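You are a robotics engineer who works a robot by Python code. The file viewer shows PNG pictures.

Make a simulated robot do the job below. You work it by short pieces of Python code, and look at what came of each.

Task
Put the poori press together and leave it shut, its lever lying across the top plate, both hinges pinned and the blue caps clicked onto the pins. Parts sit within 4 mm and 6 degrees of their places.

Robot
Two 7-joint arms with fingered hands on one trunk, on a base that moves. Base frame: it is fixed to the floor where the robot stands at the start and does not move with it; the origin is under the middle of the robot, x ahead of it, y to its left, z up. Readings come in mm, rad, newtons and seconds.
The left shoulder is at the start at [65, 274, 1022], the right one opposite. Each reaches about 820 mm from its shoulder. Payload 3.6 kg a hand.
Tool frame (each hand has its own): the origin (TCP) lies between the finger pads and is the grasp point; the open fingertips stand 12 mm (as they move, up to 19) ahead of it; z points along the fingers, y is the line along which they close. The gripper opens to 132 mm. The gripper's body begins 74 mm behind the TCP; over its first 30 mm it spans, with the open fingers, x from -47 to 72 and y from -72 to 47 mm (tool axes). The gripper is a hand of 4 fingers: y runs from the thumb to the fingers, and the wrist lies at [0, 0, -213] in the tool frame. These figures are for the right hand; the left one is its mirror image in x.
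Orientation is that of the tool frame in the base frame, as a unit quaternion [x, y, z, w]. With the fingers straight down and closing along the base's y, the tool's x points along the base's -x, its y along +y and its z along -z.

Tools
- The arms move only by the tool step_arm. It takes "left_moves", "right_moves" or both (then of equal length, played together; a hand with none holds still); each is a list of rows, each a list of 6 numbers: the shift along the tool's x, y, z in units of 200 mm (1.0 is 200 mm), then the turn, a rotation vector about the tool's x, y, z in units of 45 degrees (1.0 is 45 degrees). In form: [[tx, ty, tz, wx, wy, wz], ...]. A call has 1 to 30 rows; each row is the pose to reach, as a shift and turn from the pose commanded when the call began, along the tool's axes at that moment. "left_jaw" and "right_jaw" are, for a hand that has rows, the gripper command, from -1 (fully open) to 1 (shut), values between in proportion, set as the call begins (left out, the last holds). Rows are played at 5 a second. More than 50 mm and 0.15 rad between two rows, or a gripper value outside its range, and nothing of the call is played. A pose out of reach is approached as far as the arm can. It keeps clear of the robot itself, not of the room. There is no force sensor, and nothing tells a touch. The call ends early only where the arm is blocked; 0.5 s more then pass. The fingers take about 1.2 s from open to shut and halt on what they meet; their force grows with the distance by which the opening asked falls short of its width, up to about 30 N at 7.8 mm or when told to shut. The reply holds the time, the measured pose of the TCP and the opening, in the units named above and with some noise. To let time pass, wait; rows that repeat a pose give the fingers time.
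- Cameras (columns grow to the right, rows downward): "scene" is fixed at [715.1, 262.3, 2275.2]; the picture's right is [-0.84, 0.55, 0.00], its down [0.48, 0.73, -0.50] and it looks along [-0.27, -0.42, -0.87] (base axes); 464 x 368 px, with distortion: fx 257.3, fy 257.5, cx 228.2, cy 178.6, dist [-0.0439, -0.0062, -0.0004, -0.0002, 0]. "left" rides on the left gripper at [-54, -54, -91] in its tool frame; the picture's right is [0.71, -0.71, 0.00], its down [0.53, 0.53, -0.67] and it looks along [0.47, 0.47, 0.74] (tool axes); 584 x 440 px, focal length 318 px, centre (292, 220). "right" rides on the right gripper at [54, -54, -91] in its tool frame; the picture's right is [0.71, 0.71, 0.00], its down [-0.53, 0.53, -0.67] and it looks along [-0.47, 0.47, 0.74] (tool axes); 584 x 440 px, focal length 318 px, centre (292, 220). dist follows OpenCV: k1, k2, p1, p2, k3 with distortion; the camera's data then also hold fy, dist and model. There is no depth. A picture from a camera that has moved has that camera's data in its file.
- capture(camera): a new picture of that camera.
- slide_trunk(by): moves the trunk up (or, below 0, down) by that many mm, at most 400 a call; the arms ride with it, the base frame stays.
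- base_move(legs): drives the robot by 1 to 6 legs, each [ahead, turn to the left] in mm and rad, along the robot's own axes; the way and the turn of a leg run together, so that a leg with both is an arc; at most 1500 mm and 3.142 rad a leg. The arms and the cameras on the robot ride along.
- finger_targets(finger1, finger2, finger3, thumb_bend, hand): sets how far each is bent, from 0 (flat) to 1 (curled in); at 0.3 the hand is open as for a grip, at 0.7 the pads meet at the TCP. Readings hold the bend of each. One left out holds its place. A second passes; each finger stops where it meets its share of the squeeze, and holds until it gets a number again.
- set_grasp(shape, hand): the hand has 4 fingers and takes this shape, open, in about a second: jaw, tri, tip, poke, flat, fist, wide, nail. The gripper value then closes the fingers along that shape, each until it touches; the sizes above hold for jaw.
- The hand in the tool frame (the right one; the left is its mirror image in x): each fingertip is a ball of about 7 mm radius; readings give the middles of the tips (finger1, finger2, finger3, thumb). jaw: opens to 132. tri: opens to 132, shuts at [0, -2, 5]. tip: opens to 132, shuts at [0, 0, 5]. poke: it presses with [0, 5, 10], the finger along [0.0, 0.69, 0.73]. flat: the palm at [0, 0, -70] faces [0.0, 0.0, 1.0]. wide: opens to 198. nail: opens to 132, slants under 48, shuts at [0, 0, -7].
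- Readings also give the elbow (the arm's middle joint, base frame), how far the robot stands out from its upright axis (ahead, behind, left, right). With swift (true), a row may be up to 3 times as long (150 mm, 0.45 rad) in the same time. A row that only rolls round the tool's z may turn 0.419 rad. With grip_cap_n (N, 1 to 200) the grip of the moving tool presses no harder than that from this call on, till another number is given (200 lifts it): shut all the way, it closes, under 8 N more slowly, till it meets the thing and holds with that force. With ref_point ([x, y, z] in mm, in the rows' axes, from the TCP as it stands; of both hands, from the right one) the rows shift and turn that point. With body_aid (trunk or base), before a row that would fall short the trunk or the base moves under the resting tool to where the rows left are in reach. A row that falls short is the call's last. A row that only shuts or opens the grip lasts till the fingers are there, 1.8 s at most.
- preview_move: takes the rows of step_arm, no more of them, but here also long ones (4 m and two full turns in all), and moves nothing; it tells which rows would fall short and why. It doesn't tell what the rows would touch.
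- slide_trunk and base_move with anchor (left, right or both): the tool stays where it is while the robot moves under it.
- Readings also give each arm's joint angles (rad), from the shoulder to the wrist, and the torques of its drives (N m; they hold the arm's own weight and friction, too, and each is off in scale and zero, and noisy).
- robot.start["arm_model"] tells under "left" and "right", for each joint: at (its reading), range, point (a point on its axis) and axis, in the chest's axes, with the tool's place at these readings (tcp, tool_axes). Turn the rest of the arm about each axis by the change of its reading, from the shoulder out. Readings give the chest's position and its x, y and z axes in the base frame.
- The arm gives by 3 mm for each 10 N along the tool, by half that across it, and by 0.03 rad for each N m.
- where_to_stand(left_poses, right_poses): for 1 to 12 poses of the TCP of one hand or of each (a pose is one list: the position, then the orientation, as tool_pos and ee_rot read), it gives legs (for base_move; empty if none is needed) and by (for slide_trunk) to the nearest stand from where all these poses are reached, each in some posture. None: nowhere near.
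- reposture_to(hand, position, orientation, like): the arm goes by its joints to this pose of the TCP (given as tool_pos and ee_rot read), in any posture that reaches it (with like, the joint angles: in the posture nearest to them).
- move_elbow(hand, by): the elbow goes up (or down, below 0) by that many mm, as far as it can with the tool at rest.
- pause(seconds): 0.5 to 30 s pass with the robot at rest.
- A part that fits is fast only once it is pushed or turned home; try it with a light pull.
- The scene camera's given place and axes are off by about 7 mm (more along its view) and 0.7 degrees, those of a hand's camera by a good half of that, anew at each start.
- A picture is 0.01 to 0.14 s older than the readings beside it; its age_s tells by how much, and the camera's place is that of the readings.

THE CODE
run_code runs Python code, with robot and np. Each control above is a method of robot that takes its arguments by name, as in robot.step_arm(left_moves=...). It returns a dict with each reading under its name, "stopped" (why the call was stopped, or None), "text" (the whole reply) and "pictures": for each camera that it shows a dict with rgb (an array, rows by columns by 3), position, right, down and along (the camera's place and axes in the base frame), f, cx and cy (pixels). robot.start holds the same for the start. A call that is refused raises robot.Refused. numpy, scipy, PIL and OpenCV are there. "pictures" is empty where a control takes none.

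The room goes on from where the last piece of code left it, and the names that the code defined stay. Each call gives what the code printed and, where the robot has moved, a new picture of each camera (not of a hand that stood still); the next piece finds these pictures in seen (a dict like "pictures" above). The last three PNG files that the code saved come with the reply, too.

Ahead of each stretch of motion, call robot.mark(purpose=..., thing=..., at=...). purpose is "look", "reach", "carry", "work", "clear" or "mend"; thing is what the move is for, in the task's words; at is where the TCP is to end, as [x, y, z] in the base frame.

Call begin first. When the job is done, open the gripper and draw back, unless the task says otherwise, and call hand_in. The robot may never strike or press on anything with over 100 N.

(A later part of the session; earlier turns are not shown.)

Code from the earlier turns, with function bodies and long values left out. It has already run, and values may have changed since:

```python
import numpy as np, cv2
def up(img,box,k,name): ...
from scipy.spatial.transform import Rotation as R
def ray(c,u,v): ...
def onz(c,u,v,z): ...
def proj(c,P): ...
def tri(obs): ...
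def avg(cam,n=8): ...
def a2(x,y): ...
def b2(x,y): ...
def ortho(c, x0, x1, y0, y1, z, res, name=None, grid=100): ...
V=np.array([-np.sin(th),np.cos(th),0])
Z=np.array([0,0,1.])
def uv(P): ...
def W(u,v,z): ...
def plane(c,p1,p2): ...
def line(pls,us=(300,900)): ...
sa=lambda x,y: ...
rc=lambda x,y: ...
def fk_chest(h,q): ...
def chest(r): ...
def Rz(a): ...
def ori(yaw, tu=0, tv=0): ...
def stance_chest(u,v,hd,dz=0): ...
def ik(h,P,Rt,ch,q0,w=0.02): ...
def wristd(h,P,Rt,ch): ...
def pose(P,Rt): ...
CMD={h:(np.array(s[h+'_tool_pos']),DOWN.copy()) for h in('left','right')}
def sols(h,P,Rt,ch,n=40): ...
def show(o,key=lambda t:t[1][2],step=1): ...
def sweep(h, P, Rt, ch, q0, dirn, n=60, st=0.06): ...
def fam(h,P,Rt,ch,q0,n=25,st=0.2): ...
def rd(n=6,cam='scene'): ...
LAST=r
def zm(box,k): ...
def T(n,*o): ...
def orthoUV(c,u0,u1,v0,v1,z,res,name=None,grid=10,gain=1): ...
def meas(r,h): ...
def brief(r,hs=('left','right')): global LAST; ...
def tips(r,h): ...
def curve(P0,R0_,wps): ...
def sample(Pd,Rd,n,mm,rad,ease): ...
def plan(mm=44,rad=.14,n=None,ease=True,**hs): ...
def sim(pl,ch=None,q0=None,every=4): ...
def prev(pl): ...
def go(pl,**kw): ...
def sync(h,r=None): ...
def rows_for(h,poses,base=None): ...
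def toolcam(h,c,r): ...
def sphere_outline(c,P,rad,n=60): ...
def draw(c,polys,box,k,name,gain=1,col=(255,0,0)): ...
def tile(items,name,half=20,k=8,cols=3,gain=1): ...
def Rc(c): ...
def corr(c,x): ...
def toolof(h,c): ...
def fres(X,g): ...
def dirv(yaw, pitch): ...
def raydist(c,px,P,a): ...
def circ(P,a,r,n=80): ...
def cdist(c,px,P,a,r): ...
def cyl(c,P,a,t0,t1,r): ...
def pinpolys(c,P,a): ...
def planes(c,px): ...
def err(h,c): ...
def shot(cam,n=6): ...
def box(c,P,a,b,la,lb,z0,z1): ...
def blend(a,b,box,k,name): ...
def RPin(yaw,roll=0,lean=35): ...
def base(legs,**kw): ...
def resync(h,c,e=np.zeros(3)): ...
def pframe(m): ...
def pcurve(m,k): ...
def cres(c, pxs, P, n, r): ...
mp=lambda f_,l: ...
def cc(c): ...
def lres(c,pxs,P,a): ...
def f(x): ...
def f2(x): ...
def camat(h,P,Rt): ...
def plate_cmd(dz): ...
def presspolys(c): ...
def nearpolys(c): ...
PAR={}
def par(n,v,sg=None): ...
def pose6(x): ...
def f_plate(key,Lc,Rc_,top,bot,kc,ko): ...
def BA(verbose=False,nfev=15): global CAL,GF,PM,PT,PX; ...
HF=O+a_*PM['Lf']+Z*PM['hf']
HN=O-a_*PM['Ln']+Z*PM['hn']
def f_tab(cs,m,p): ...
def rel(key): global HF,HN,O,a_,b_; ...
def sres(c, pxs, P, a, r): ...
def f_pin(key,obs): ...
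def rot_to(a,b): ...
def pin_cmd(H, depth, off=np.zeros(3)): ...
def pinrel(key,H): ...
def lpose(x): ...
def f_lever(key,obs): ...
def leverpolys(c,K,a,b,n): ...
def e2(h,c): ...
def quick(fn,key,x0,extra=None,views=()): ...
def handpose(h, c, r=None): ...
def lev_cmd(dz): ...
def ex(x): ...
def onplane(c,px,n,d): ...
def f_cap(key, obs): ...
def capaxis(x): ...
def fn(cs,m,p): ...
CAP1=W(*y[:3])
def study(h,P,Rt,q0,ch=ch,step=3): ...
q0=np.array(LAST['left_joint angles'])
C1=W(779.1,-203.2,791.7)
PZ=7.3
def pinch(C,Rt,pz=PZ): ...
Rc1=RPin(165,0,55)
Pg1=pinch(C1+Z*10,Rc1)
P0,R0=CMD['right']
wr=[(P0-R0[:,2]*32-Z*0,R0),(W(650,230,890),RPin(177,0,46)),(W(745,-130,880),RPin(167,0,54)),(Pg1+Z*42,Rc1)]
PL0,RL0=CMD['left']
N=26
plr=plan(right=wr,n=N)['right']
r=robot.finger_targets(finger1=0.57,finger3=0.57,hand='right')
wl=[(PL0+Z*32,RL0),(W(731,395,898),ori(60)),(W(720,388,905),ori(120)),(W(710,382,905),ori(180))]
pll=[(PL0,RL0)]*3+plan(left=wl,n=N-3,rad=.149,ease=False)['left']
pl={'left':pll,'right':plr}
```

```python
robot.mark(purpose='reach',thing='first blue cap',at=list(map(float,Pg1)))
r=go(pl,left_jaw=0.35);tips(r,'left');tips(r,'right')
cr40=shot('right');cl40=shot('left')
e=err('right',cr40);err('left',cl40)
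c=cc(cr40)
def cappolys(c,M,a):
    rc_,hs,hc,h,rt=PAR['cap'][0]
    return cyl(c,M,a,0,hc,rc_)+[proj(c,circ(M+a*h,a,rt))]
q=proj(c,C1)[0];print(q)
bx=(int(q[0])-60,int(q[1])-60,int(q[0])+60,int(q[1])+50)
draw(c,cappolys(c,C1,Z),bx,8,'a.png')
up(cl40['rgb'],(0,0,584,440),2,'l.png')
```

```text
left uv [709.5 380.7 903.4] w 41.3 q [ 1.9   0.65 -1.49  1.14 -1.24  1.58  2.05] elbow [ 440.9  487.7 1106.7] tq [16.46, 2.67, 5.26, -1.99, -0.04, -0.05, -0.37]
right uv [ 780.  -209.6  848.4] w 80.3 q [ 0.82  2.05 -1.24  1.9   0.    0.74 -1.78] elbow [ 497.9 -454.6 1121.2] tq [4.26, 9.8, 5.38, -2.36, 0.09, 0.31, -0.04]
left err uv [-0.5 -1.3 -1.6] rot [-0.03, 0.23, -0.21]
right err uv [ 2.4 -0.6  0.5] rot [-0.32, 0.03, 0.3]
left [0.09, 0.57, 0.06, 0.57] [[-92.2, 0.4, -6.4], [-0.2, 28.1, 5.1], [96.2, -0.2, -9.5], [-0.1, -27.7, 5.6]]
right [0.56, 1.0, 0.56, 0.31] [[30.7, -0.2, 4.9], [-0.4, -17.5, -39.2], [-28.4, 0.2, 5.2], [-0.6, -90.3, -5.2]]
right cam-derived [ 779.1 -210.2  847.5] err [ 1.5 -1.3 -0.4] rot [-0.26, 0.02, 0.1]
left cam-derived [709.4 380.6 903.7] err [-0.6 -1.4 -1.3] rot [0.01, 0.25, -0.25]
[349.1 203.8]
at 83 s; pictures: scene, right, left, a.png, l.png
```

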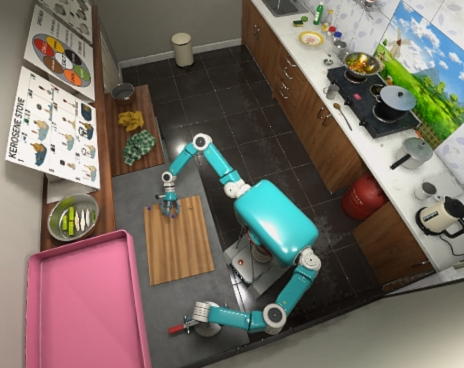

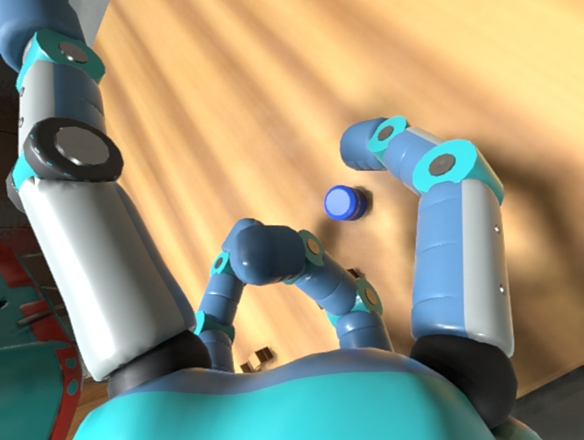

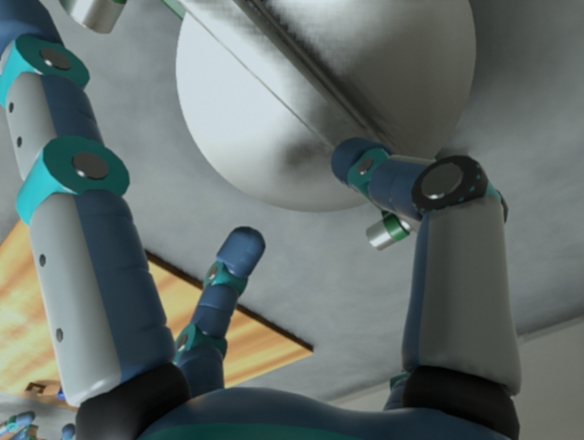

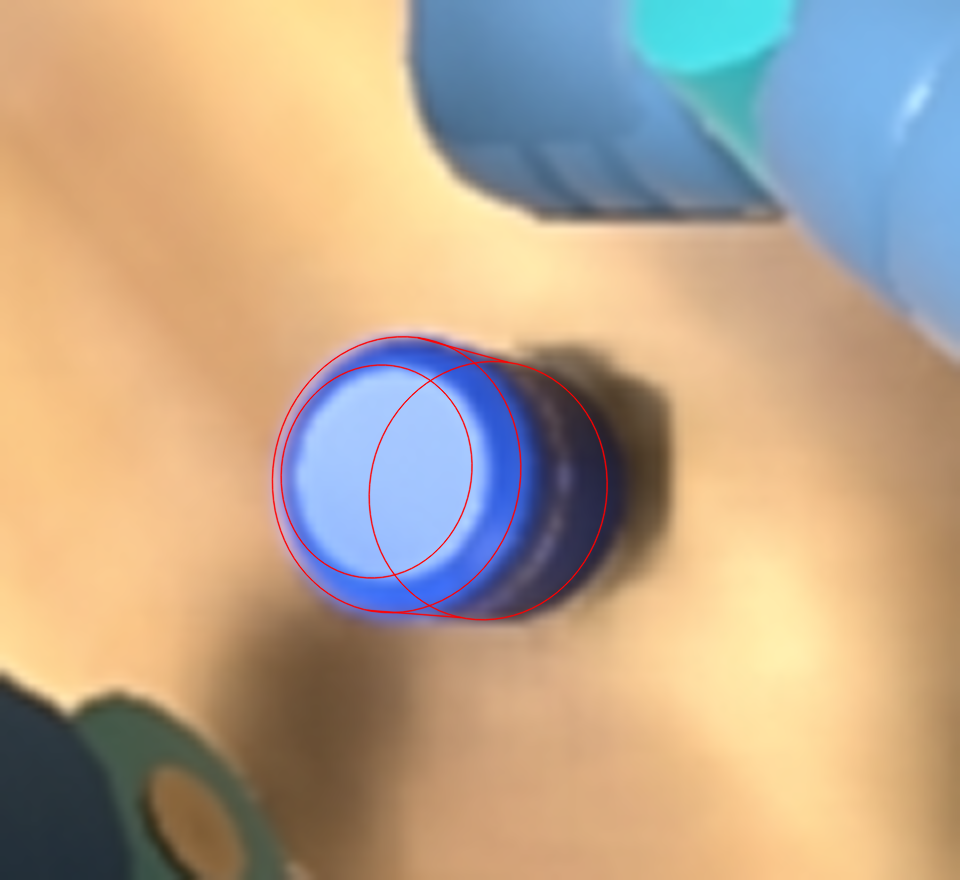

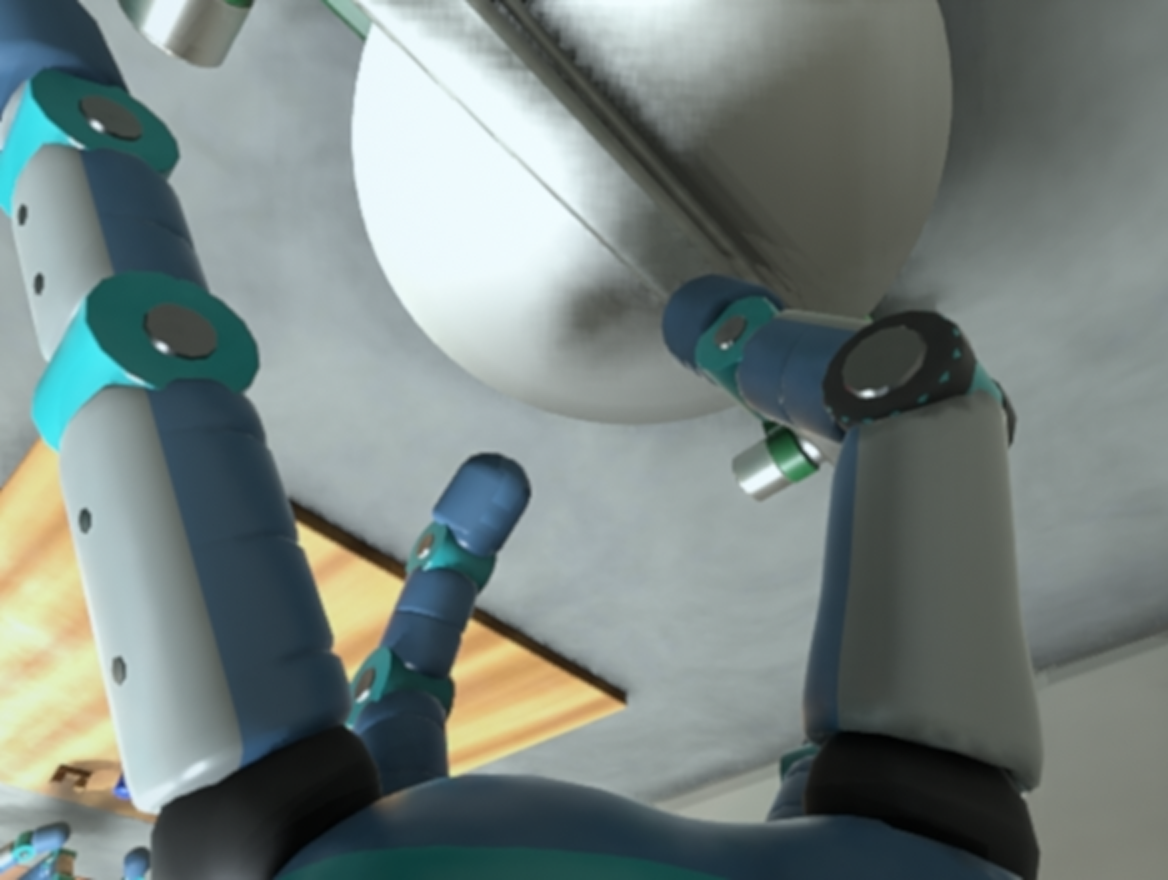

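```python
f_=zm(bx,8)
top=onz(c,*f_(391,475),791.7+16.2);print(uv(top))
obs=[(cr40,'top',mp(f_,[(296,470),(391,370),(489,470),(385,581),(322,400),(460,398),(458,548),(318,548)])),(cr40,'cham',mp(f_,[(283,470),(310,385),(410,338),(395,620),(305,570),(538,470)]))]
x=quick(f_cap('c1',obs),'c1',[779.1,-203.2,791.7,0,90],lambda x:[(x[2]-791.7)/.5,x[3]/1,(x[4]-90)/.05],[])
print(cr40['position'], uv(cr40['along']))
```

```text
[ 779.7 -204.3  807.9]
c1 [779.57, -204.15, 791.83, -0.0, 90.0] [0.2 0.3 0.5 1.  0.1] 
 res [-0.4 -0.3  0.6 -0.2  0.3  0.   0.2 -0.3  0.4  1.5  0.3  0.6  1.   0.6  0.3 -0.   0. ]
[ 714.8 -481.4  943.8] [-0.4  0.4 -0.8]
at 83 s; pictures: none, as the robot has not moved
```

```python
C1=W(779.6,-204.2,791.7)
Pg1=pinch(C1+Z*9.9,Rc1)
e=e2('right',cr40);print(uv(e))
pl=plan(right=[(Pg1-e*[1,1,0]*.8,Rc1)],n=5)
r=go(pl)
cr41=shot('right');err('right',cr41)
c=cc(cr41);q=proj(c,C1+Z*8)[0]
bx=(int(q[0])-80,int(q[1])-65,int(q[0])+80,int(q[1])+65)
Ph,Rh=handpose('right',cr41);pc=Ph+Rh[:,2]*PZ;print('pinch centre',uv(pc),'vs',uv(C1+Z*9.9))
draw(c,cappolys(c,C1,Z)+[(proj(c,[pc-Rh[:,0]*29,pc+Rh[:,0]*29]),(0,255,0))],bx,6,'a.png');
```

```text
[ 2.  -1.   0.1]
right uv [ 778.2 -210.5  805.4] w 80.3 q [ 0.79  1.98 -1.3   1.88  0.05  0.68 -1.91] elbow [ 512.2 -455.2 1105.4] tq [3.98, 10.43, 5.34, -1.53, 0.0, 0.22, -0.06]
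right err uv [ 1.7 -1.3 -0.4] rot [-0.32, 0.19, 0.26]
right cam-derived [ 777.2 -209.4  805.7] err [ 0.7 -0.2 -0.1] rot [-0.32, 0.16, 0.19]
pinch centre [ 778.7 -203.6  801.5] vs [ 779.6 -204.2  801.6]
at 84 s; pictures: scene, right, a.png
```

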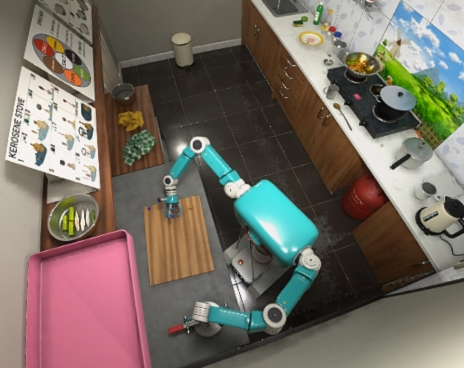

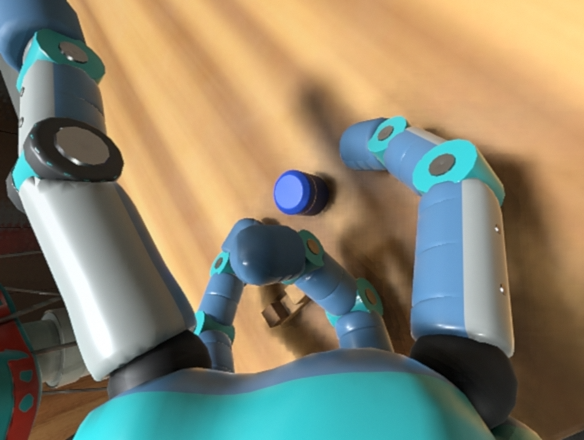

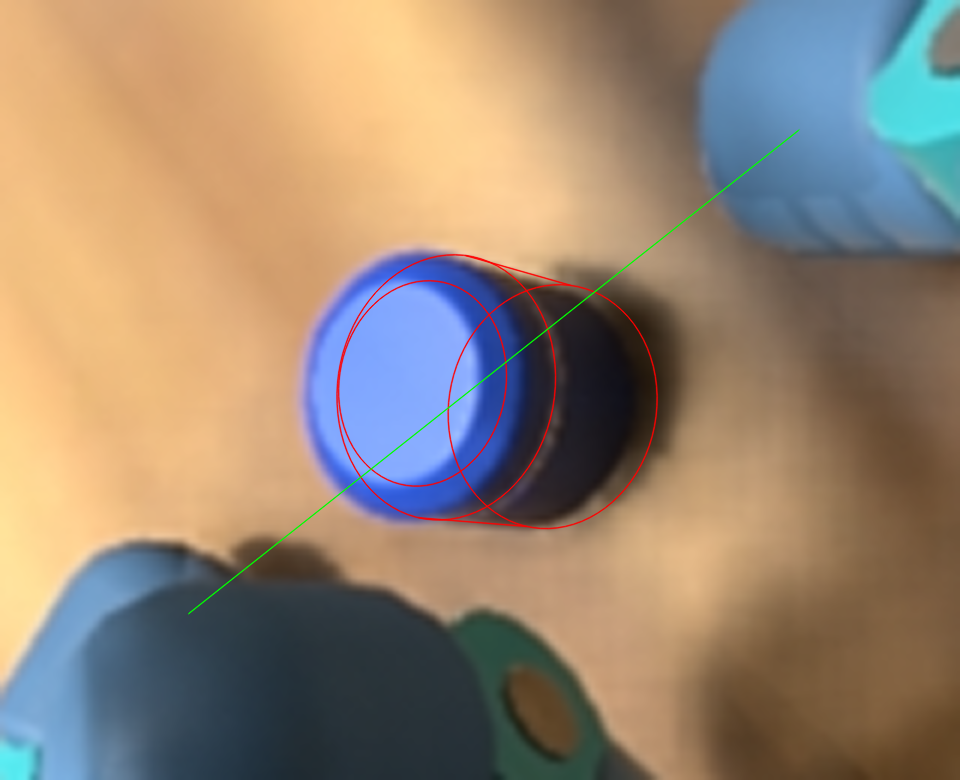

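```python
f_=zm(bx,6)
obs2=[(cr41,'top',mp(f_,[(313,385),(400,278),(480,372),(390,487),(340,308),(455,300),(455,452),(330,455)])),(cr41,'cham',mp(f_,[(304,385),(335,295),(420,249),(400,522),(330,478),(526,372)]))]
x=quick(f_cap('c1',obs+obs2),'c1',[779.6,-204.2,791.7,0,90],lambda x:[(x[2]-791.7)/1,x[3]/1,(x[4]-90)/.05],[cr40,cr41])
x2=quick(f_cap('c1',obs2),'c1',[779.6,-204.2,791.7,0,90],lambda x:[(x[2]-791.7)/1,x[3]/1,(x[4]-90)/.05],[])
d=W(*x2[:3])+Z*9.9-pc;print(uv(d),'tool',Rh.T@d)
```

```text
c1 [779.65, -204.49, 793.55, -0.0, 90.0] [0.6 0.7 1.  1.  0.1] 
 res [-0.6 -0.5  0.5 -0.4  0.1 -0.1  0.1 -0.5  0.1  1.3  0.1  0.4  0.7  0.4 -0.8 -0.1  0.4  0.2 -0.2  0.7  0.6 -0.1  1.1  1.5  0.6  0.5  0.6 -0.6  1.8 -0.   0.1]
c1 [778.95, -203.64, 793.68, 0.0, 90.0] [0.4 0.7 1.1 1.  0.1] 
 res [-0.7  0.   0.6  0.4 -0.1  0.9  0.7  0.   1.2  1.6  0.8  0.7  0.7 -0.3  2.   0.   0. ]
[0.2 0.  2.1] tool [ 0.2 -1.7 -1.1]
at 84 s; pictures: none, as the robot has not moved
```

```python
r=robot.finger_targets(finger1=0.72,finger3=0.72,hand='right');brief(r,['right']);tips(r,'right')
cr42=shot('right');err('right',cr42)
up(cr42['rgb'],(220,127,380,257),6,'a.png')
```

```text
right uv [ 777.9 -210.   805.5] w 76.6 q [ 0.79  1.98 -1.3   1.88  0.05  0.68 -1.91] elbow [ 512.2 -455.2 1105.4] tq [3.7, 10.45, 5.72, -1.83, 0.05, 0.36, -0.13]
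right [0.65, 1.0, 0.65, 0.31] [[12.7, 0.3, 7.8], [-0.4, -17.5, -39.2], [-12.2, -0.4, 6.7], [-0.6, -90.3, -5.2]]
right cam-derived [ 777.  -209.   805.8] err [0.5 0.2 0. ] rot [-0.33, 0.15, 0.22]
at 85 s; pictures: scene, right, a.png
```

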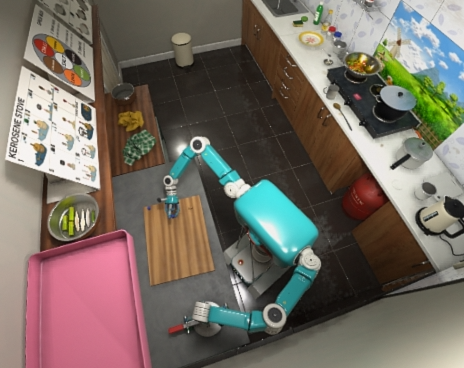

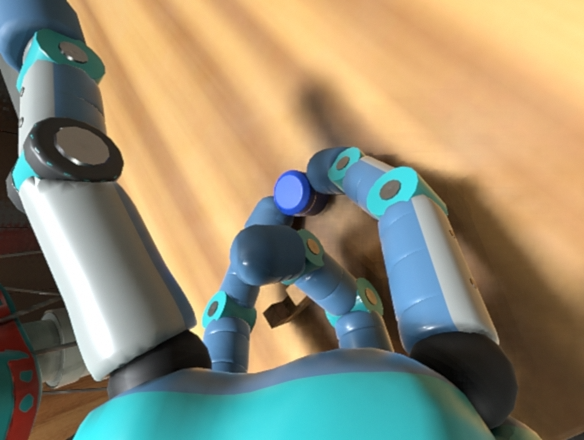

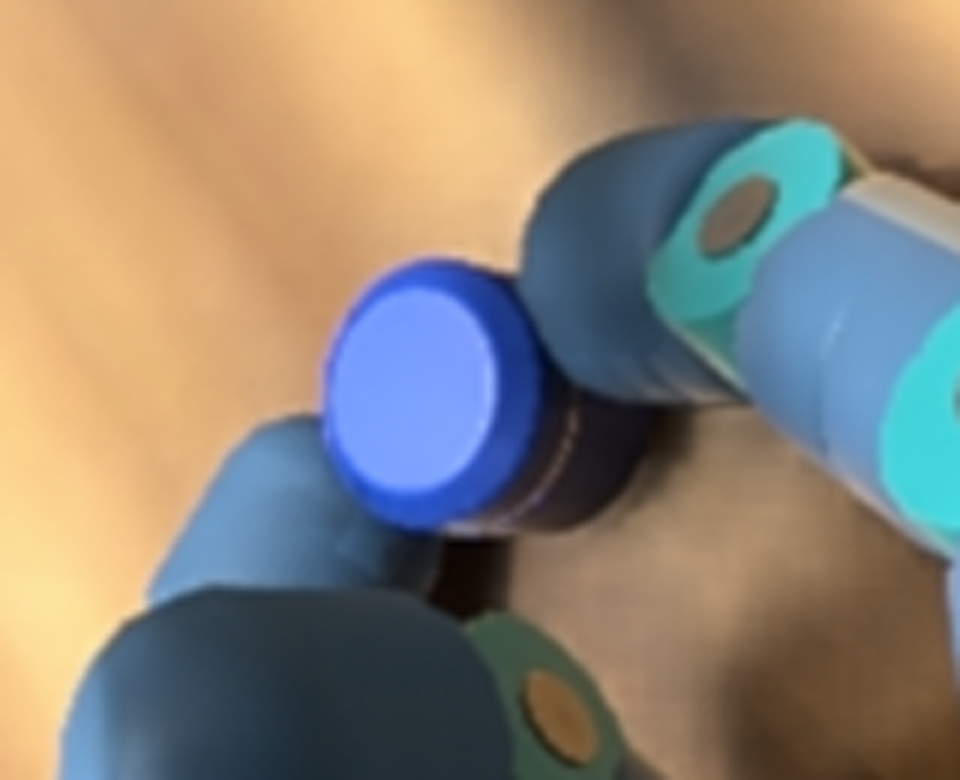

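```python
ZC=778.0
Rl=RPin(180,0,-7)
T1=W(680,210,ZC)
Pl=pinch(T1+Z*11.8,Rl)
P0,R0=CMD['right']
wr=[(P0+Z*30,R0),(W(755,-90,862),RPin(170,0,38)),(W(700,140,850),RPin(178,0,3)),(Pl+Z*22,Rl)]
pl=plan(right=wr);print(len(pl['right']));sim(pl,every=3);prev(pl)
# left reach at the spot
Rt=ori(180);study('left',pinch(T1+Z*9,Rt),Rt,np.array(LAST['left_joint angles']))
r=robot.preview_move(left_moves=rows_for('left',plan(left=[(W(685,230,850),Rt),(pinch(T1+Z*9,Rt),Rt)])['left']));print(r['text'][:500])
```

```text
13
right 2 [ 0.82  1.99 -0.99  2.04 -0.55  0.66 -1.16] el [ 512.8 -449.6 1113.2] e 0.0 m 0.47
right 5 [ 1.2   1.56 -0.97  2.14 -1.35  1.04 -0.18] el [ 614.2 -397.2 1053. ] e 0.0 m 0.37
right 8 [ 1.55  1.   -1.16  1.92 -1.49  1.44  0.13] el [ 699.7 -237.2 1044. ] e 0.0 m 0.56
right 11 [ 1.73  0.5  -1.34  1.44 -1.46  1.62  0.12] el [ 687.6  -73.8 1047. ] e 0.0 m 0.39
right 12 [ 1.74  0.43 -1.36  1.36 -1.46  1.64  0.1 ] el [ 679.6  -52.3 1043.3] e 0.0 m 0.37
preview: every row is in reach
right fingertips at the last pose, as now bent (base frame): [[724.0, 10.0, 813.0], [718.0, 35.0, 856.0], [699.0, 17.0, 813.0], [737.0, 101.0, 814.0]]
  wristd 511
    [ 2.45  0.01 -2.55  1.29  0.    0.86  1.8 ] [ 449.8  264.9 1173.7] 0.02
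    [ 2.33  0.16 -2.3   1.3  -0.43  0.9   2.07] [ 461.8  315.8 1165.1] 0.26
    [ 2.16  0.28 -2.02  1.31 -0.84  1.04  2.3 ] [ 473.   365.2 1136.7] 0.55
    [ 1.95  0.35 -1.69  1.31 -1.2   1.25  2.44] [ 481.3  404.7 1087. ] 0.56
    [ 1.71  0.33 -1.34  1.31 -1.53  1.51  2.5 ] [ 484.6  422.9 1022. ] 0.49
    [ 1.49  0.23 -0.99  1.3  -1.85  1.78  2.47] [481.3 413.7 954.3] 0.22
every row is in reach
left fingertips at the last pose, as now bent (base frame): [[623.0, 39.0, 800.0], [703.0, -13.0, 790.0], [803.0, -13.0, 804.0], [719.0, 40.0, 790.0]]
at 85 s; pictures: scene
```

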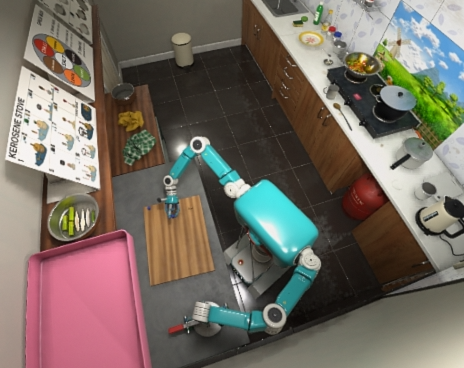

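```python
robot.mark(purpose='carry',thing='first blue cap',at=list(map(float,Pl)))
pl=plan(right=wr,n=16)
r=go(pl);tips(r,'right')
cr43=shot('right');cl43=shot('left');err('right',cr43)
up(cr43['rgb'],(0,0,584,440),2,'r.png');up(cl43['rgb'],(0,0,584,440),2,'l.png')
```

```text
right uv [682.9 211.2 820.7] w 76.6 q [ 1.71  0.43 -1.27  1.37 -1.51  1.7   0.1 ] elbow [ 684.3  -54.3 1028. ] tq [13.47, 5.63, 6.13, -0.75, -0.35, 0.13, -0.09]
right err uv [2.9 0.3 1.7] rot [0.16, 0.08, -0.01]
right [0.65, 1.0, 0.66, 0.31] [[12.7, 0.3, 7.8], [-0.4, -17.5, -39.2], [-12.2, -0.4, 6.7], [-0.6, -90.3, -5.2]]
right cam-derived [681.9 210.7 819.7] err [ 1.9 -0.2  0.7] rot [0.06, 0.06, -0.07]
at 89 s; pictures: scene, right, r.png, l.png
```

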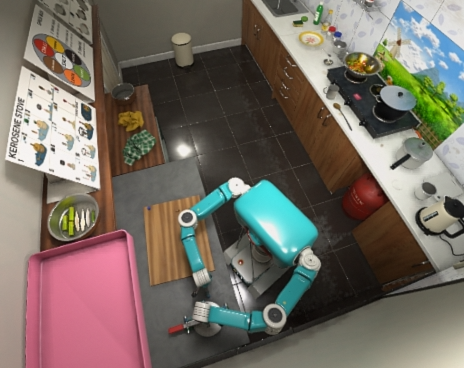

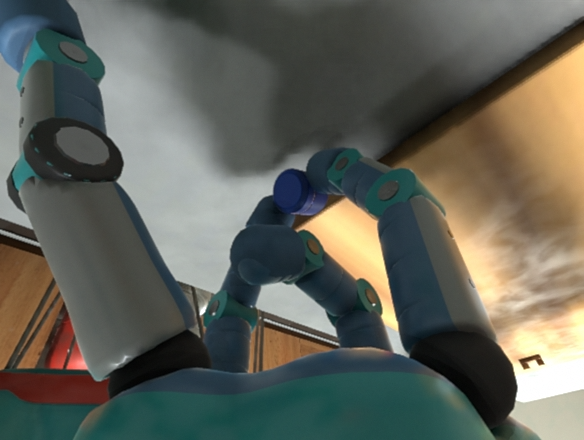

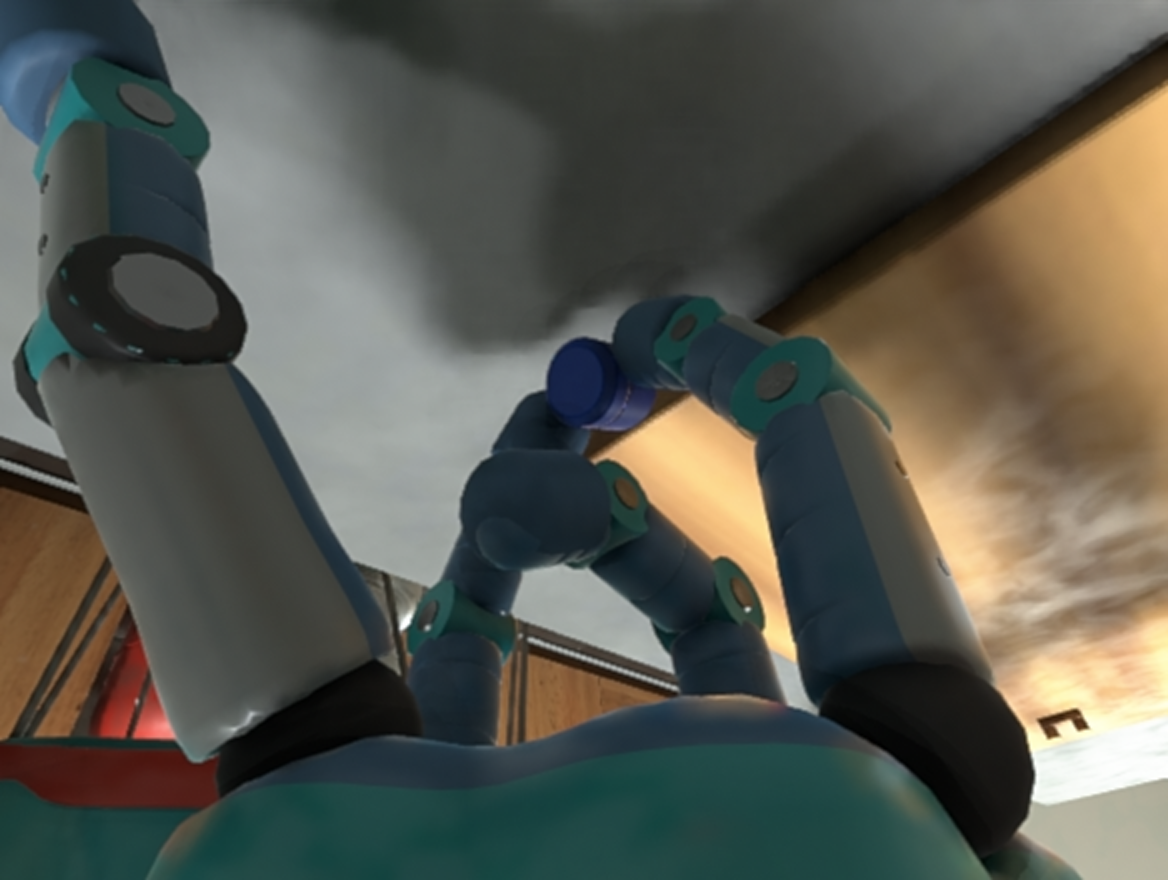

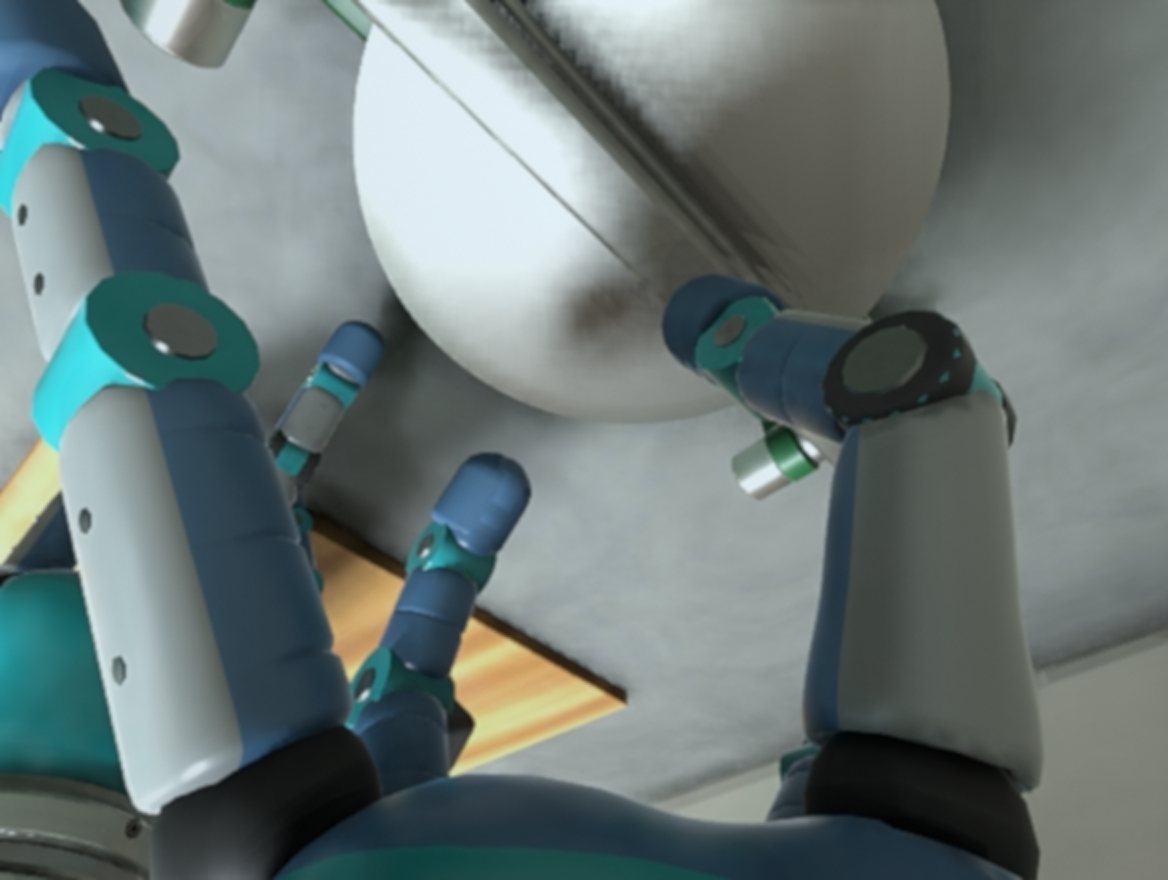

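```python
bx=(384,0,584,170)
draw(cr43,[],bx,6,'a.png',gain=1.8);
draw(cl43,[],(140,240,330,380),6,'b.png',gain=1.3);
```

```text
at 89 s; pictures: a.png, b.png
```

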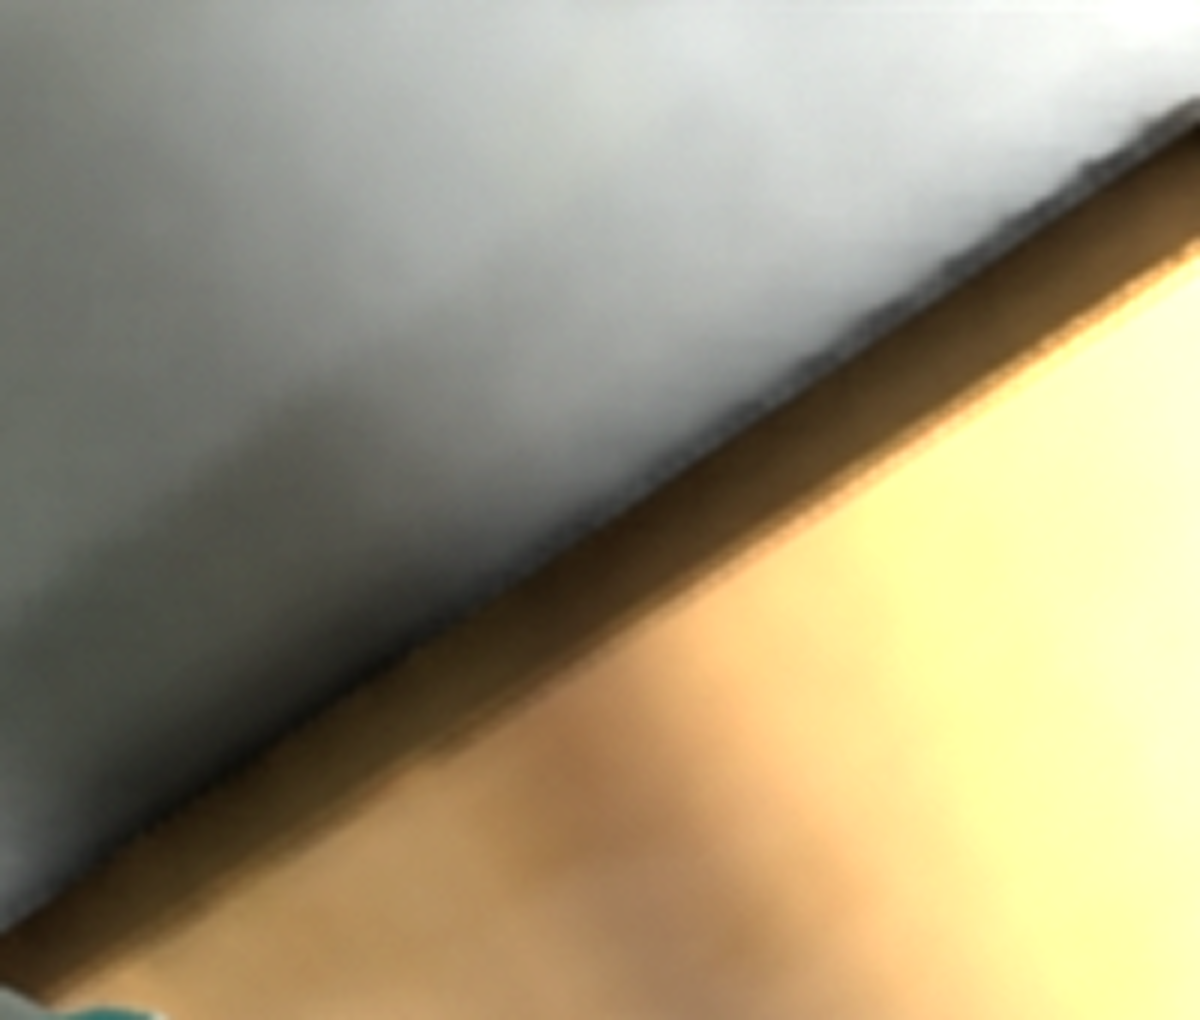

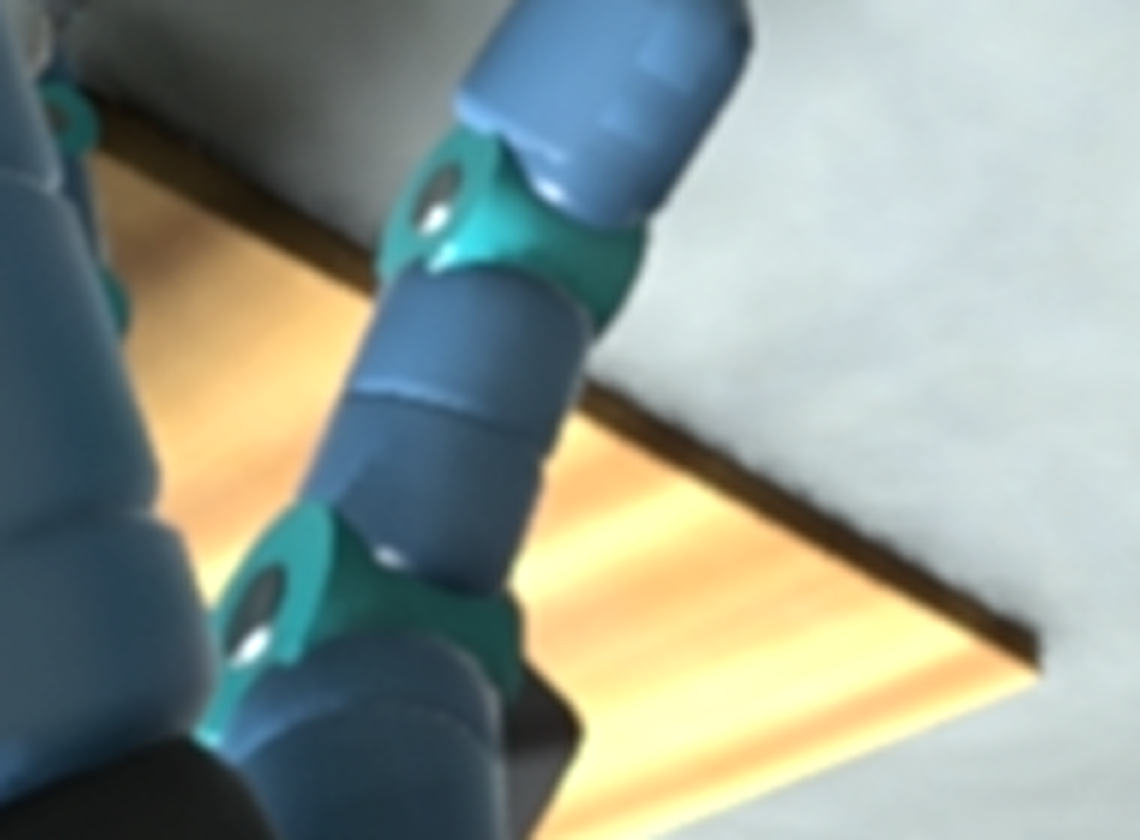

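```python
c=cc(cr43);f_=zm(bx,6)
tp=uv(np.array([onz(c,*p,791.7) for p in mp(f_,[(1190,252),(1000,378),(800,512),(600,648),(300,840)])]));print(tp)
k=np.polyfit(tp[:,0],tp[:,1],1);print(k)
def onedge(c,px,k):
    o,d=ray(c,*px);o=uv(o);d=uv(d);t=(k[0]*o[0]+k[1]-o[1])/(d[1]-k[0]*d[0]);return o+t*d
for p in mp(f_,[(1190,130),(1000,256),(800,395),(600,530),(300,725)]):print(onedge(c,p,k))
c=cc(cl43);f_=zm((140,240),6)
tp=uv(np.array([onz(c,*p,791.7) for p in mp(f_,[(1040,672),(800,535),(600,422),(350,287)])]));print(tp)
k2=np.polyfit(tp[:,0],tp[:,1],1);print(k2)
for p in mp(f_,[(1038,636),(800,500),(600,384),(350,242)]):print(onedge(c,p,k2))
```

```text
[[789.8 168.9 791.7]
 [779.3 169.4 791.7]
 [767.2 169.9 791.7]
 [754.  170.2 791.7]
 [732.  171.7 791.7]]
[ -0.  205.5]
[795.5 168.6 782.3]
[784.9 169.1 781.9]
[772.4 169.7 782. ]
[759.  170.3 781.8]
[736.5 171.3 780.6]
[[966.7 161.2 791.7]
 [888.7 166.2 791.7]
 [833.9 169.4 791.7]
 [776.3 171.3 791.7]]
[ -0.1 214.1]
[966.1 161.6 783.6]
[888.5 165.8 783.7]
[833.  168.9 783.4]
[773.7 172.1 783.7]
at 89 s; pictures: none, as the robot has not moved
```

```python
ZC=780.5
T1=W(680,210,ZC)
Pl=pinch(T1+Z*(11.5-1.2),Rl)
pl=plan(right=[(Pl,Rl)],n=5)
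r=go(pl);tips(r,'right')
cr44=shot('right');err('right',cr44)
draw(cr44,[],(220,117,380,257),6,'a.png',gain=2)
blend(cr43,cr44,(250,150,350,230),9,'b.png')
```

```text
right uv [680.9 211.  800.4] w 76.6 q [ 1.67  0.42 -1.29  1.38 -1.54  1.67  0.11] elbow [ 682.7  -54.4 1021.2] tq [13.18, 5.35, 6.13, -0.29, -0.3, 0.09, -0.05]
right err uv [0.9 0.1 2.4] rot [0.27, 0.1, 0.11]
right [0.65, 1.0, 0.66, 0.31] [[12.7, 0.3, 7.8], [-0.4, -17.5, -39.2], [-12.2, -0.4, 6.7], [-0.6, -90.3, -5.2]]
right cam-derived [680.2 209.7 799.6] err [ 0.2 -1.2  1.6] rot [0.29, 0.15, 0.04]
at 90 s; pictures: scene, right, a.png, b.png
```

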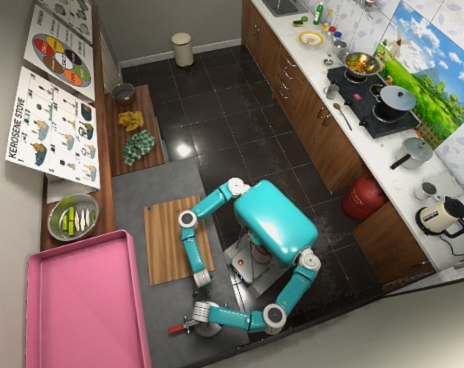

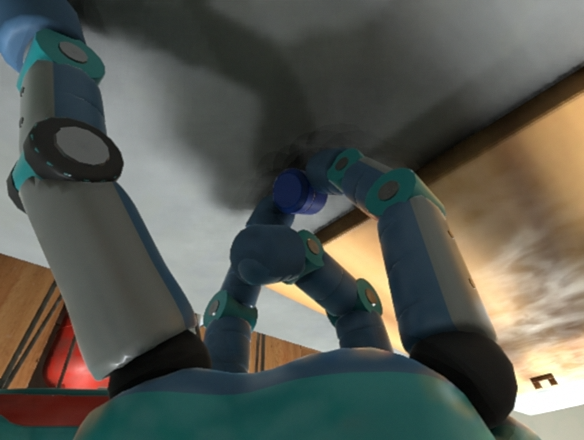

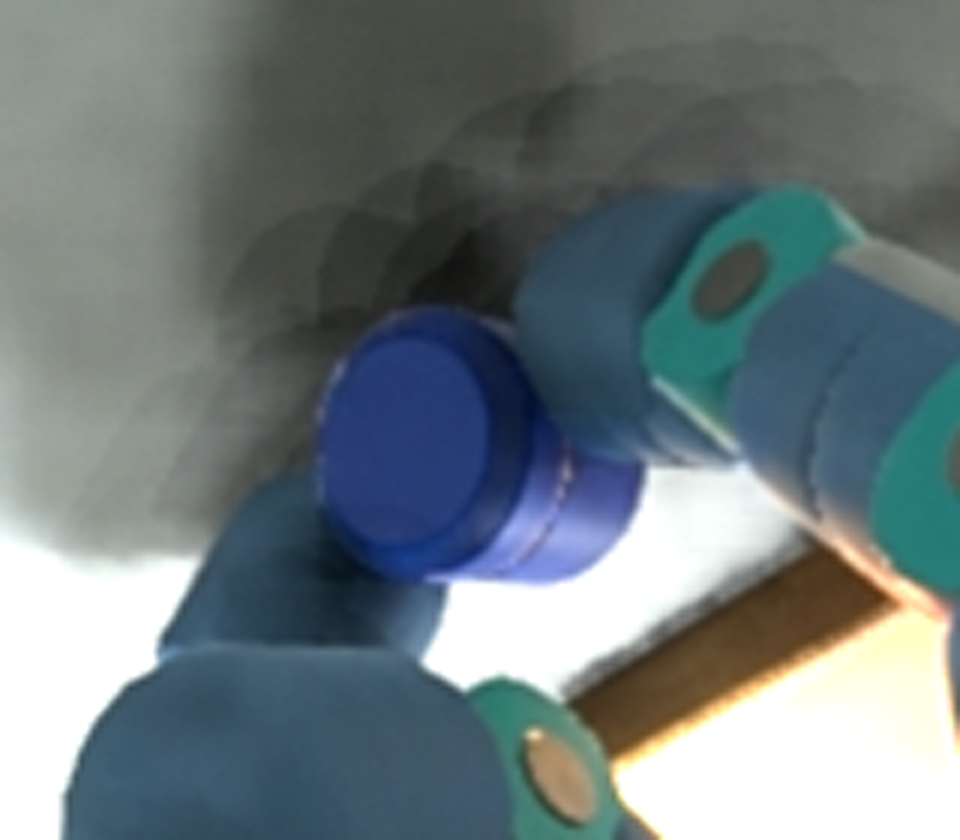

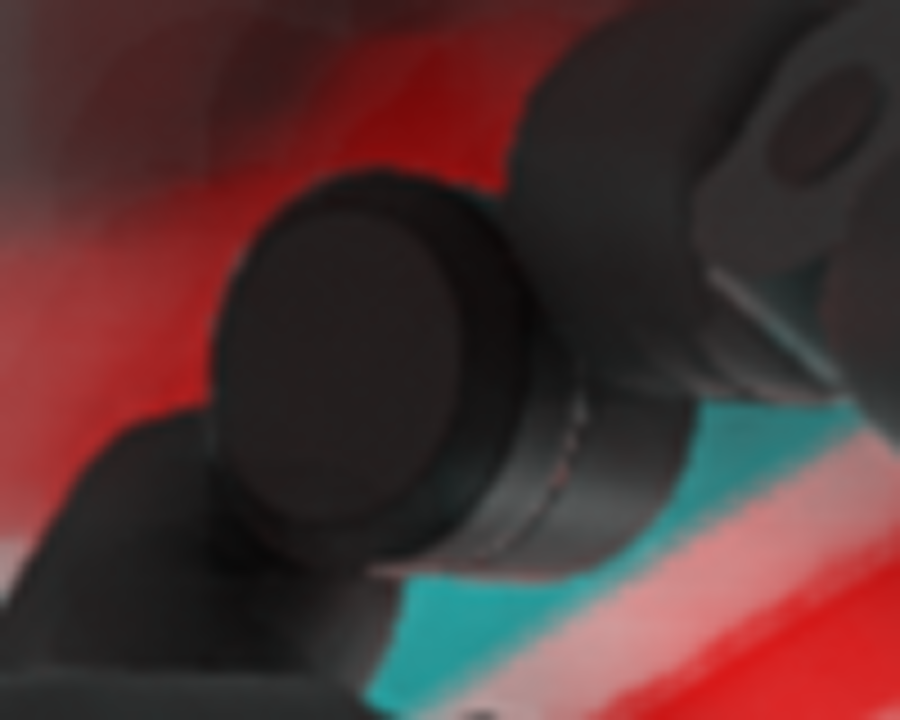

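```python
r=go({'right':[(Pl-Z*1.5,Rl)]})
robot.mark(purpose='clear',thing='first blue cap',at=list(map(float,Pl+Z*40)))
r=robot.finger_targets(finger1=0.63,finger3=0.63,hand='right');brief(r,['right']);tips(r,'right')
cr45=shot('right');err('right',cr45)
draw(cr45,[],(220,117,380,257),6,'a.png',gain=2);
```

```text
right uv [680.4 211.3 799.2] w 76.6 q [ 1.67  0.41 -1.29  1.37 -1.54  1.67  0.11] elbow [ 684.1  -56.2 1018. ] tq [12.71, 4.06, 5.31, -0.91, -0.4, 0.18, -0.11]
right err uv [0.4 0.4 2.7] rot [0.27, 0.1, 0.11]
right uv [681.1 210.1 798.8] w 77.3 q [ 1.67  0.41 -1.3   1.37 -1.54  1.67  0.11] elbow [ 678.8  -55.  1016.3] tq [14.46, 4.69, 6.36, -0.64, -0.26, 0.17, -0.14]
right [0.63, 1.0, 0.63, 0.31] [[18.7, -0.8, 6.0], [-0.4, -17.5, -39.2], [-17.7, 0.0, 5.4], [-0.6, -90.3, -5.2]]
right cam-derived [680.3 210.5 797.9] err [ 0.3 -0.4  1.3] rot [0.27, 0.06, -0.09]
at 92 s; pictures: scene, a.png
```

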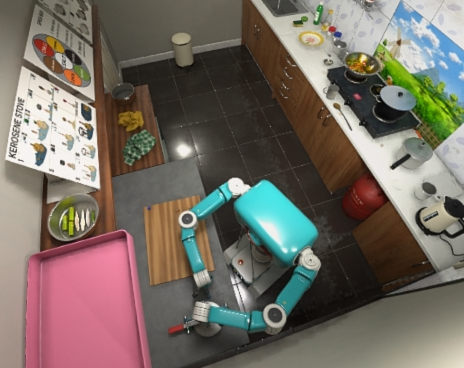

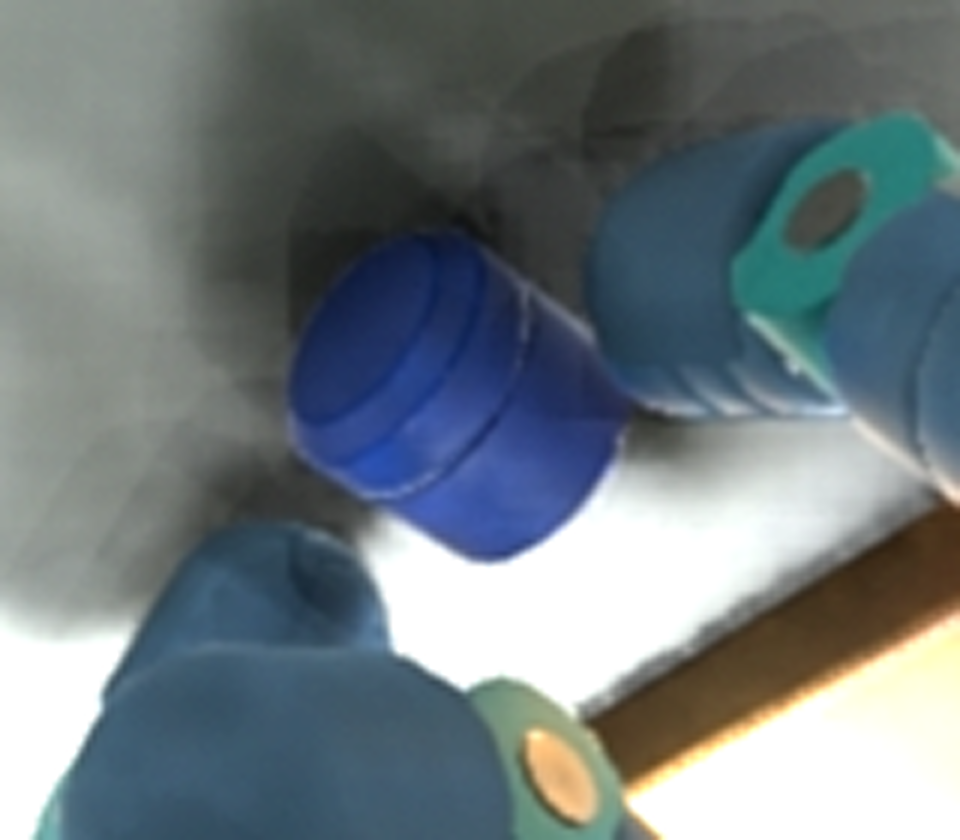

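```python
f_=zm((220,117),6)
ob45=[(cr45,'top',mp(f_,[(297,385),(310,422),(360,402),(410,345),(436,280),(432,240),(390,241),(330,300)])),
 (cr45,'cham',mp(f_,[(340,466),(400,440),(450,385),(482,320),(484,265)])),
 (cr45,'seam',mp(f_,[(385,497),(440,475),(490,420),(520,360),(527,300)])),
 (cr45,'mouth',mp(f_,[(495,561),(545,540),(590,495),(620,440)])),
 (cr45,'sil',mp(f_,[(340,481),(420,530),(465,555),(500,258),(550,300),(585,330)]))]
x=quick(f_cap('c1',ob45),'c1',[680,205,789.5,0,0],lambda x:[x[4]/.3],[])
xc1=quick(f_cap('c1',ob45),'c1',[680,205,789.5,0,0],lambda x:[x[4]/.3,(x[2]-789.5)/1],[])
c2=shot('right');c=cc(c2)
draw(c,cappolys(c,W(*xc1[:3]),capaxis(xc1)),(250,140,350,230),9,'a.png',gain=2);print(robot.capture(camera='right')['time'])
```

```text
c1 [682.52, 206.31, 788.61, -0.34, -0.03] [0.4 0.5 0.8 0.8 0.3] 
 res [-0.9  0.8 -0.3 -0.3  0.3  1.9  0.6 -0.6 -0.4  0.2  0.4  0.4 -0.4 -0.1  0.  -0.4 -0.7 -0.8 -0.1  0.1  0.1  0.1  0.9  0.5 -0.3  0.6 -0.  -0.6 -0.1]
c1 [682.68, 206.52, 788.91, -0.34, -0.04] [0.4 0.4 0.6 0.8 0.3] 
 res [-1.   0.8 -0.2 -0.2  0.3  1.9  0.4 -0.8 -0.4  0.2  0.4  0.5 -0.5 -0.1  0.  -0.5 -0.7 -0.8 -0.3 -0.1  0.   0.   0.8  0.4 -0.4  0.5 -0.1 -0.7 -0.1 -0.6]
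Traceback (most recent call last):
  File "code99", line 10, in <module>
    draw(c,cappolys(c,W(*xc1[:3]),capaxis(xc1)),(250,140,350,230),9,'a.png',gain=2);print(robot.capture(camera='right')['time'])
                                                                                          ~~~~~~~~~~~~~~~~~~~~~~~~~~~~~^^^^^^^^
KeyError: 'time'
at 92 s; pictures: a.png
```

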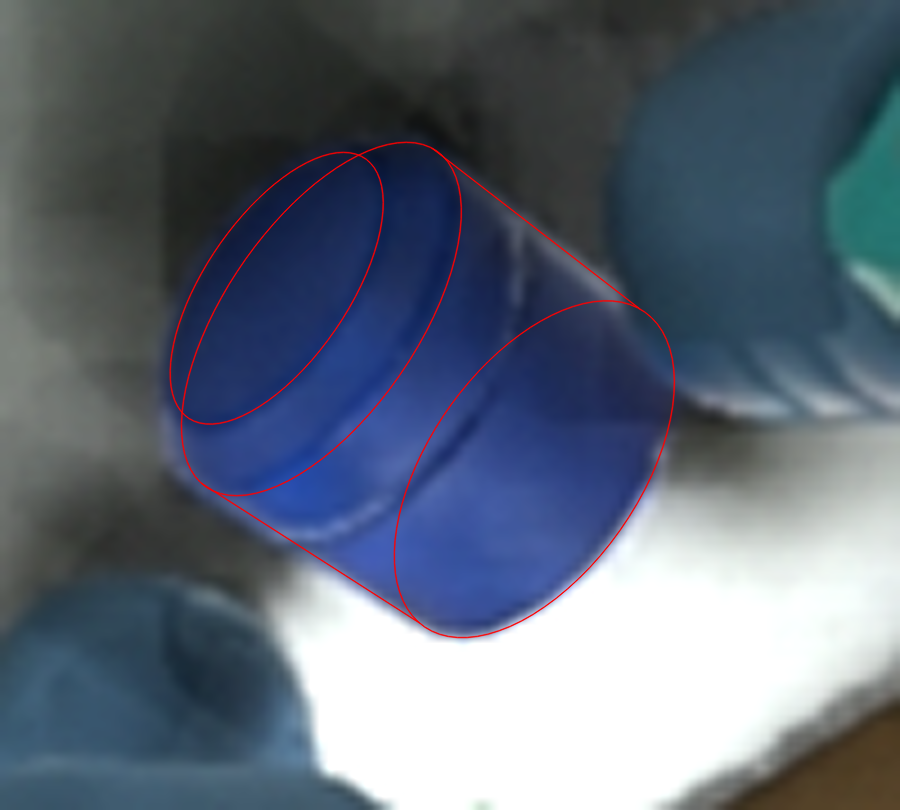

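```python
c3=shot('right')
g=lambda c:cv2.cvtColor(np.clip(c['rgb']*2.,0,255).astype(np.uint8),cv2.COLOR_RGB2GRAY)
up(np.dstack([g(cr45),g(c2),g(c3)]),(250,140,350,230),9,'a.png')
print(uv(cr45['position']),uv(c2['position']),uv(c3['position']))
print(robot.capture(camera='right')['text'][:300])
```

```text
[734.2 274.4 881.7] [734.2 274.4 881.7] [734.2 274.4 881.7]
taken
at 92 s; pictures: a.png
```

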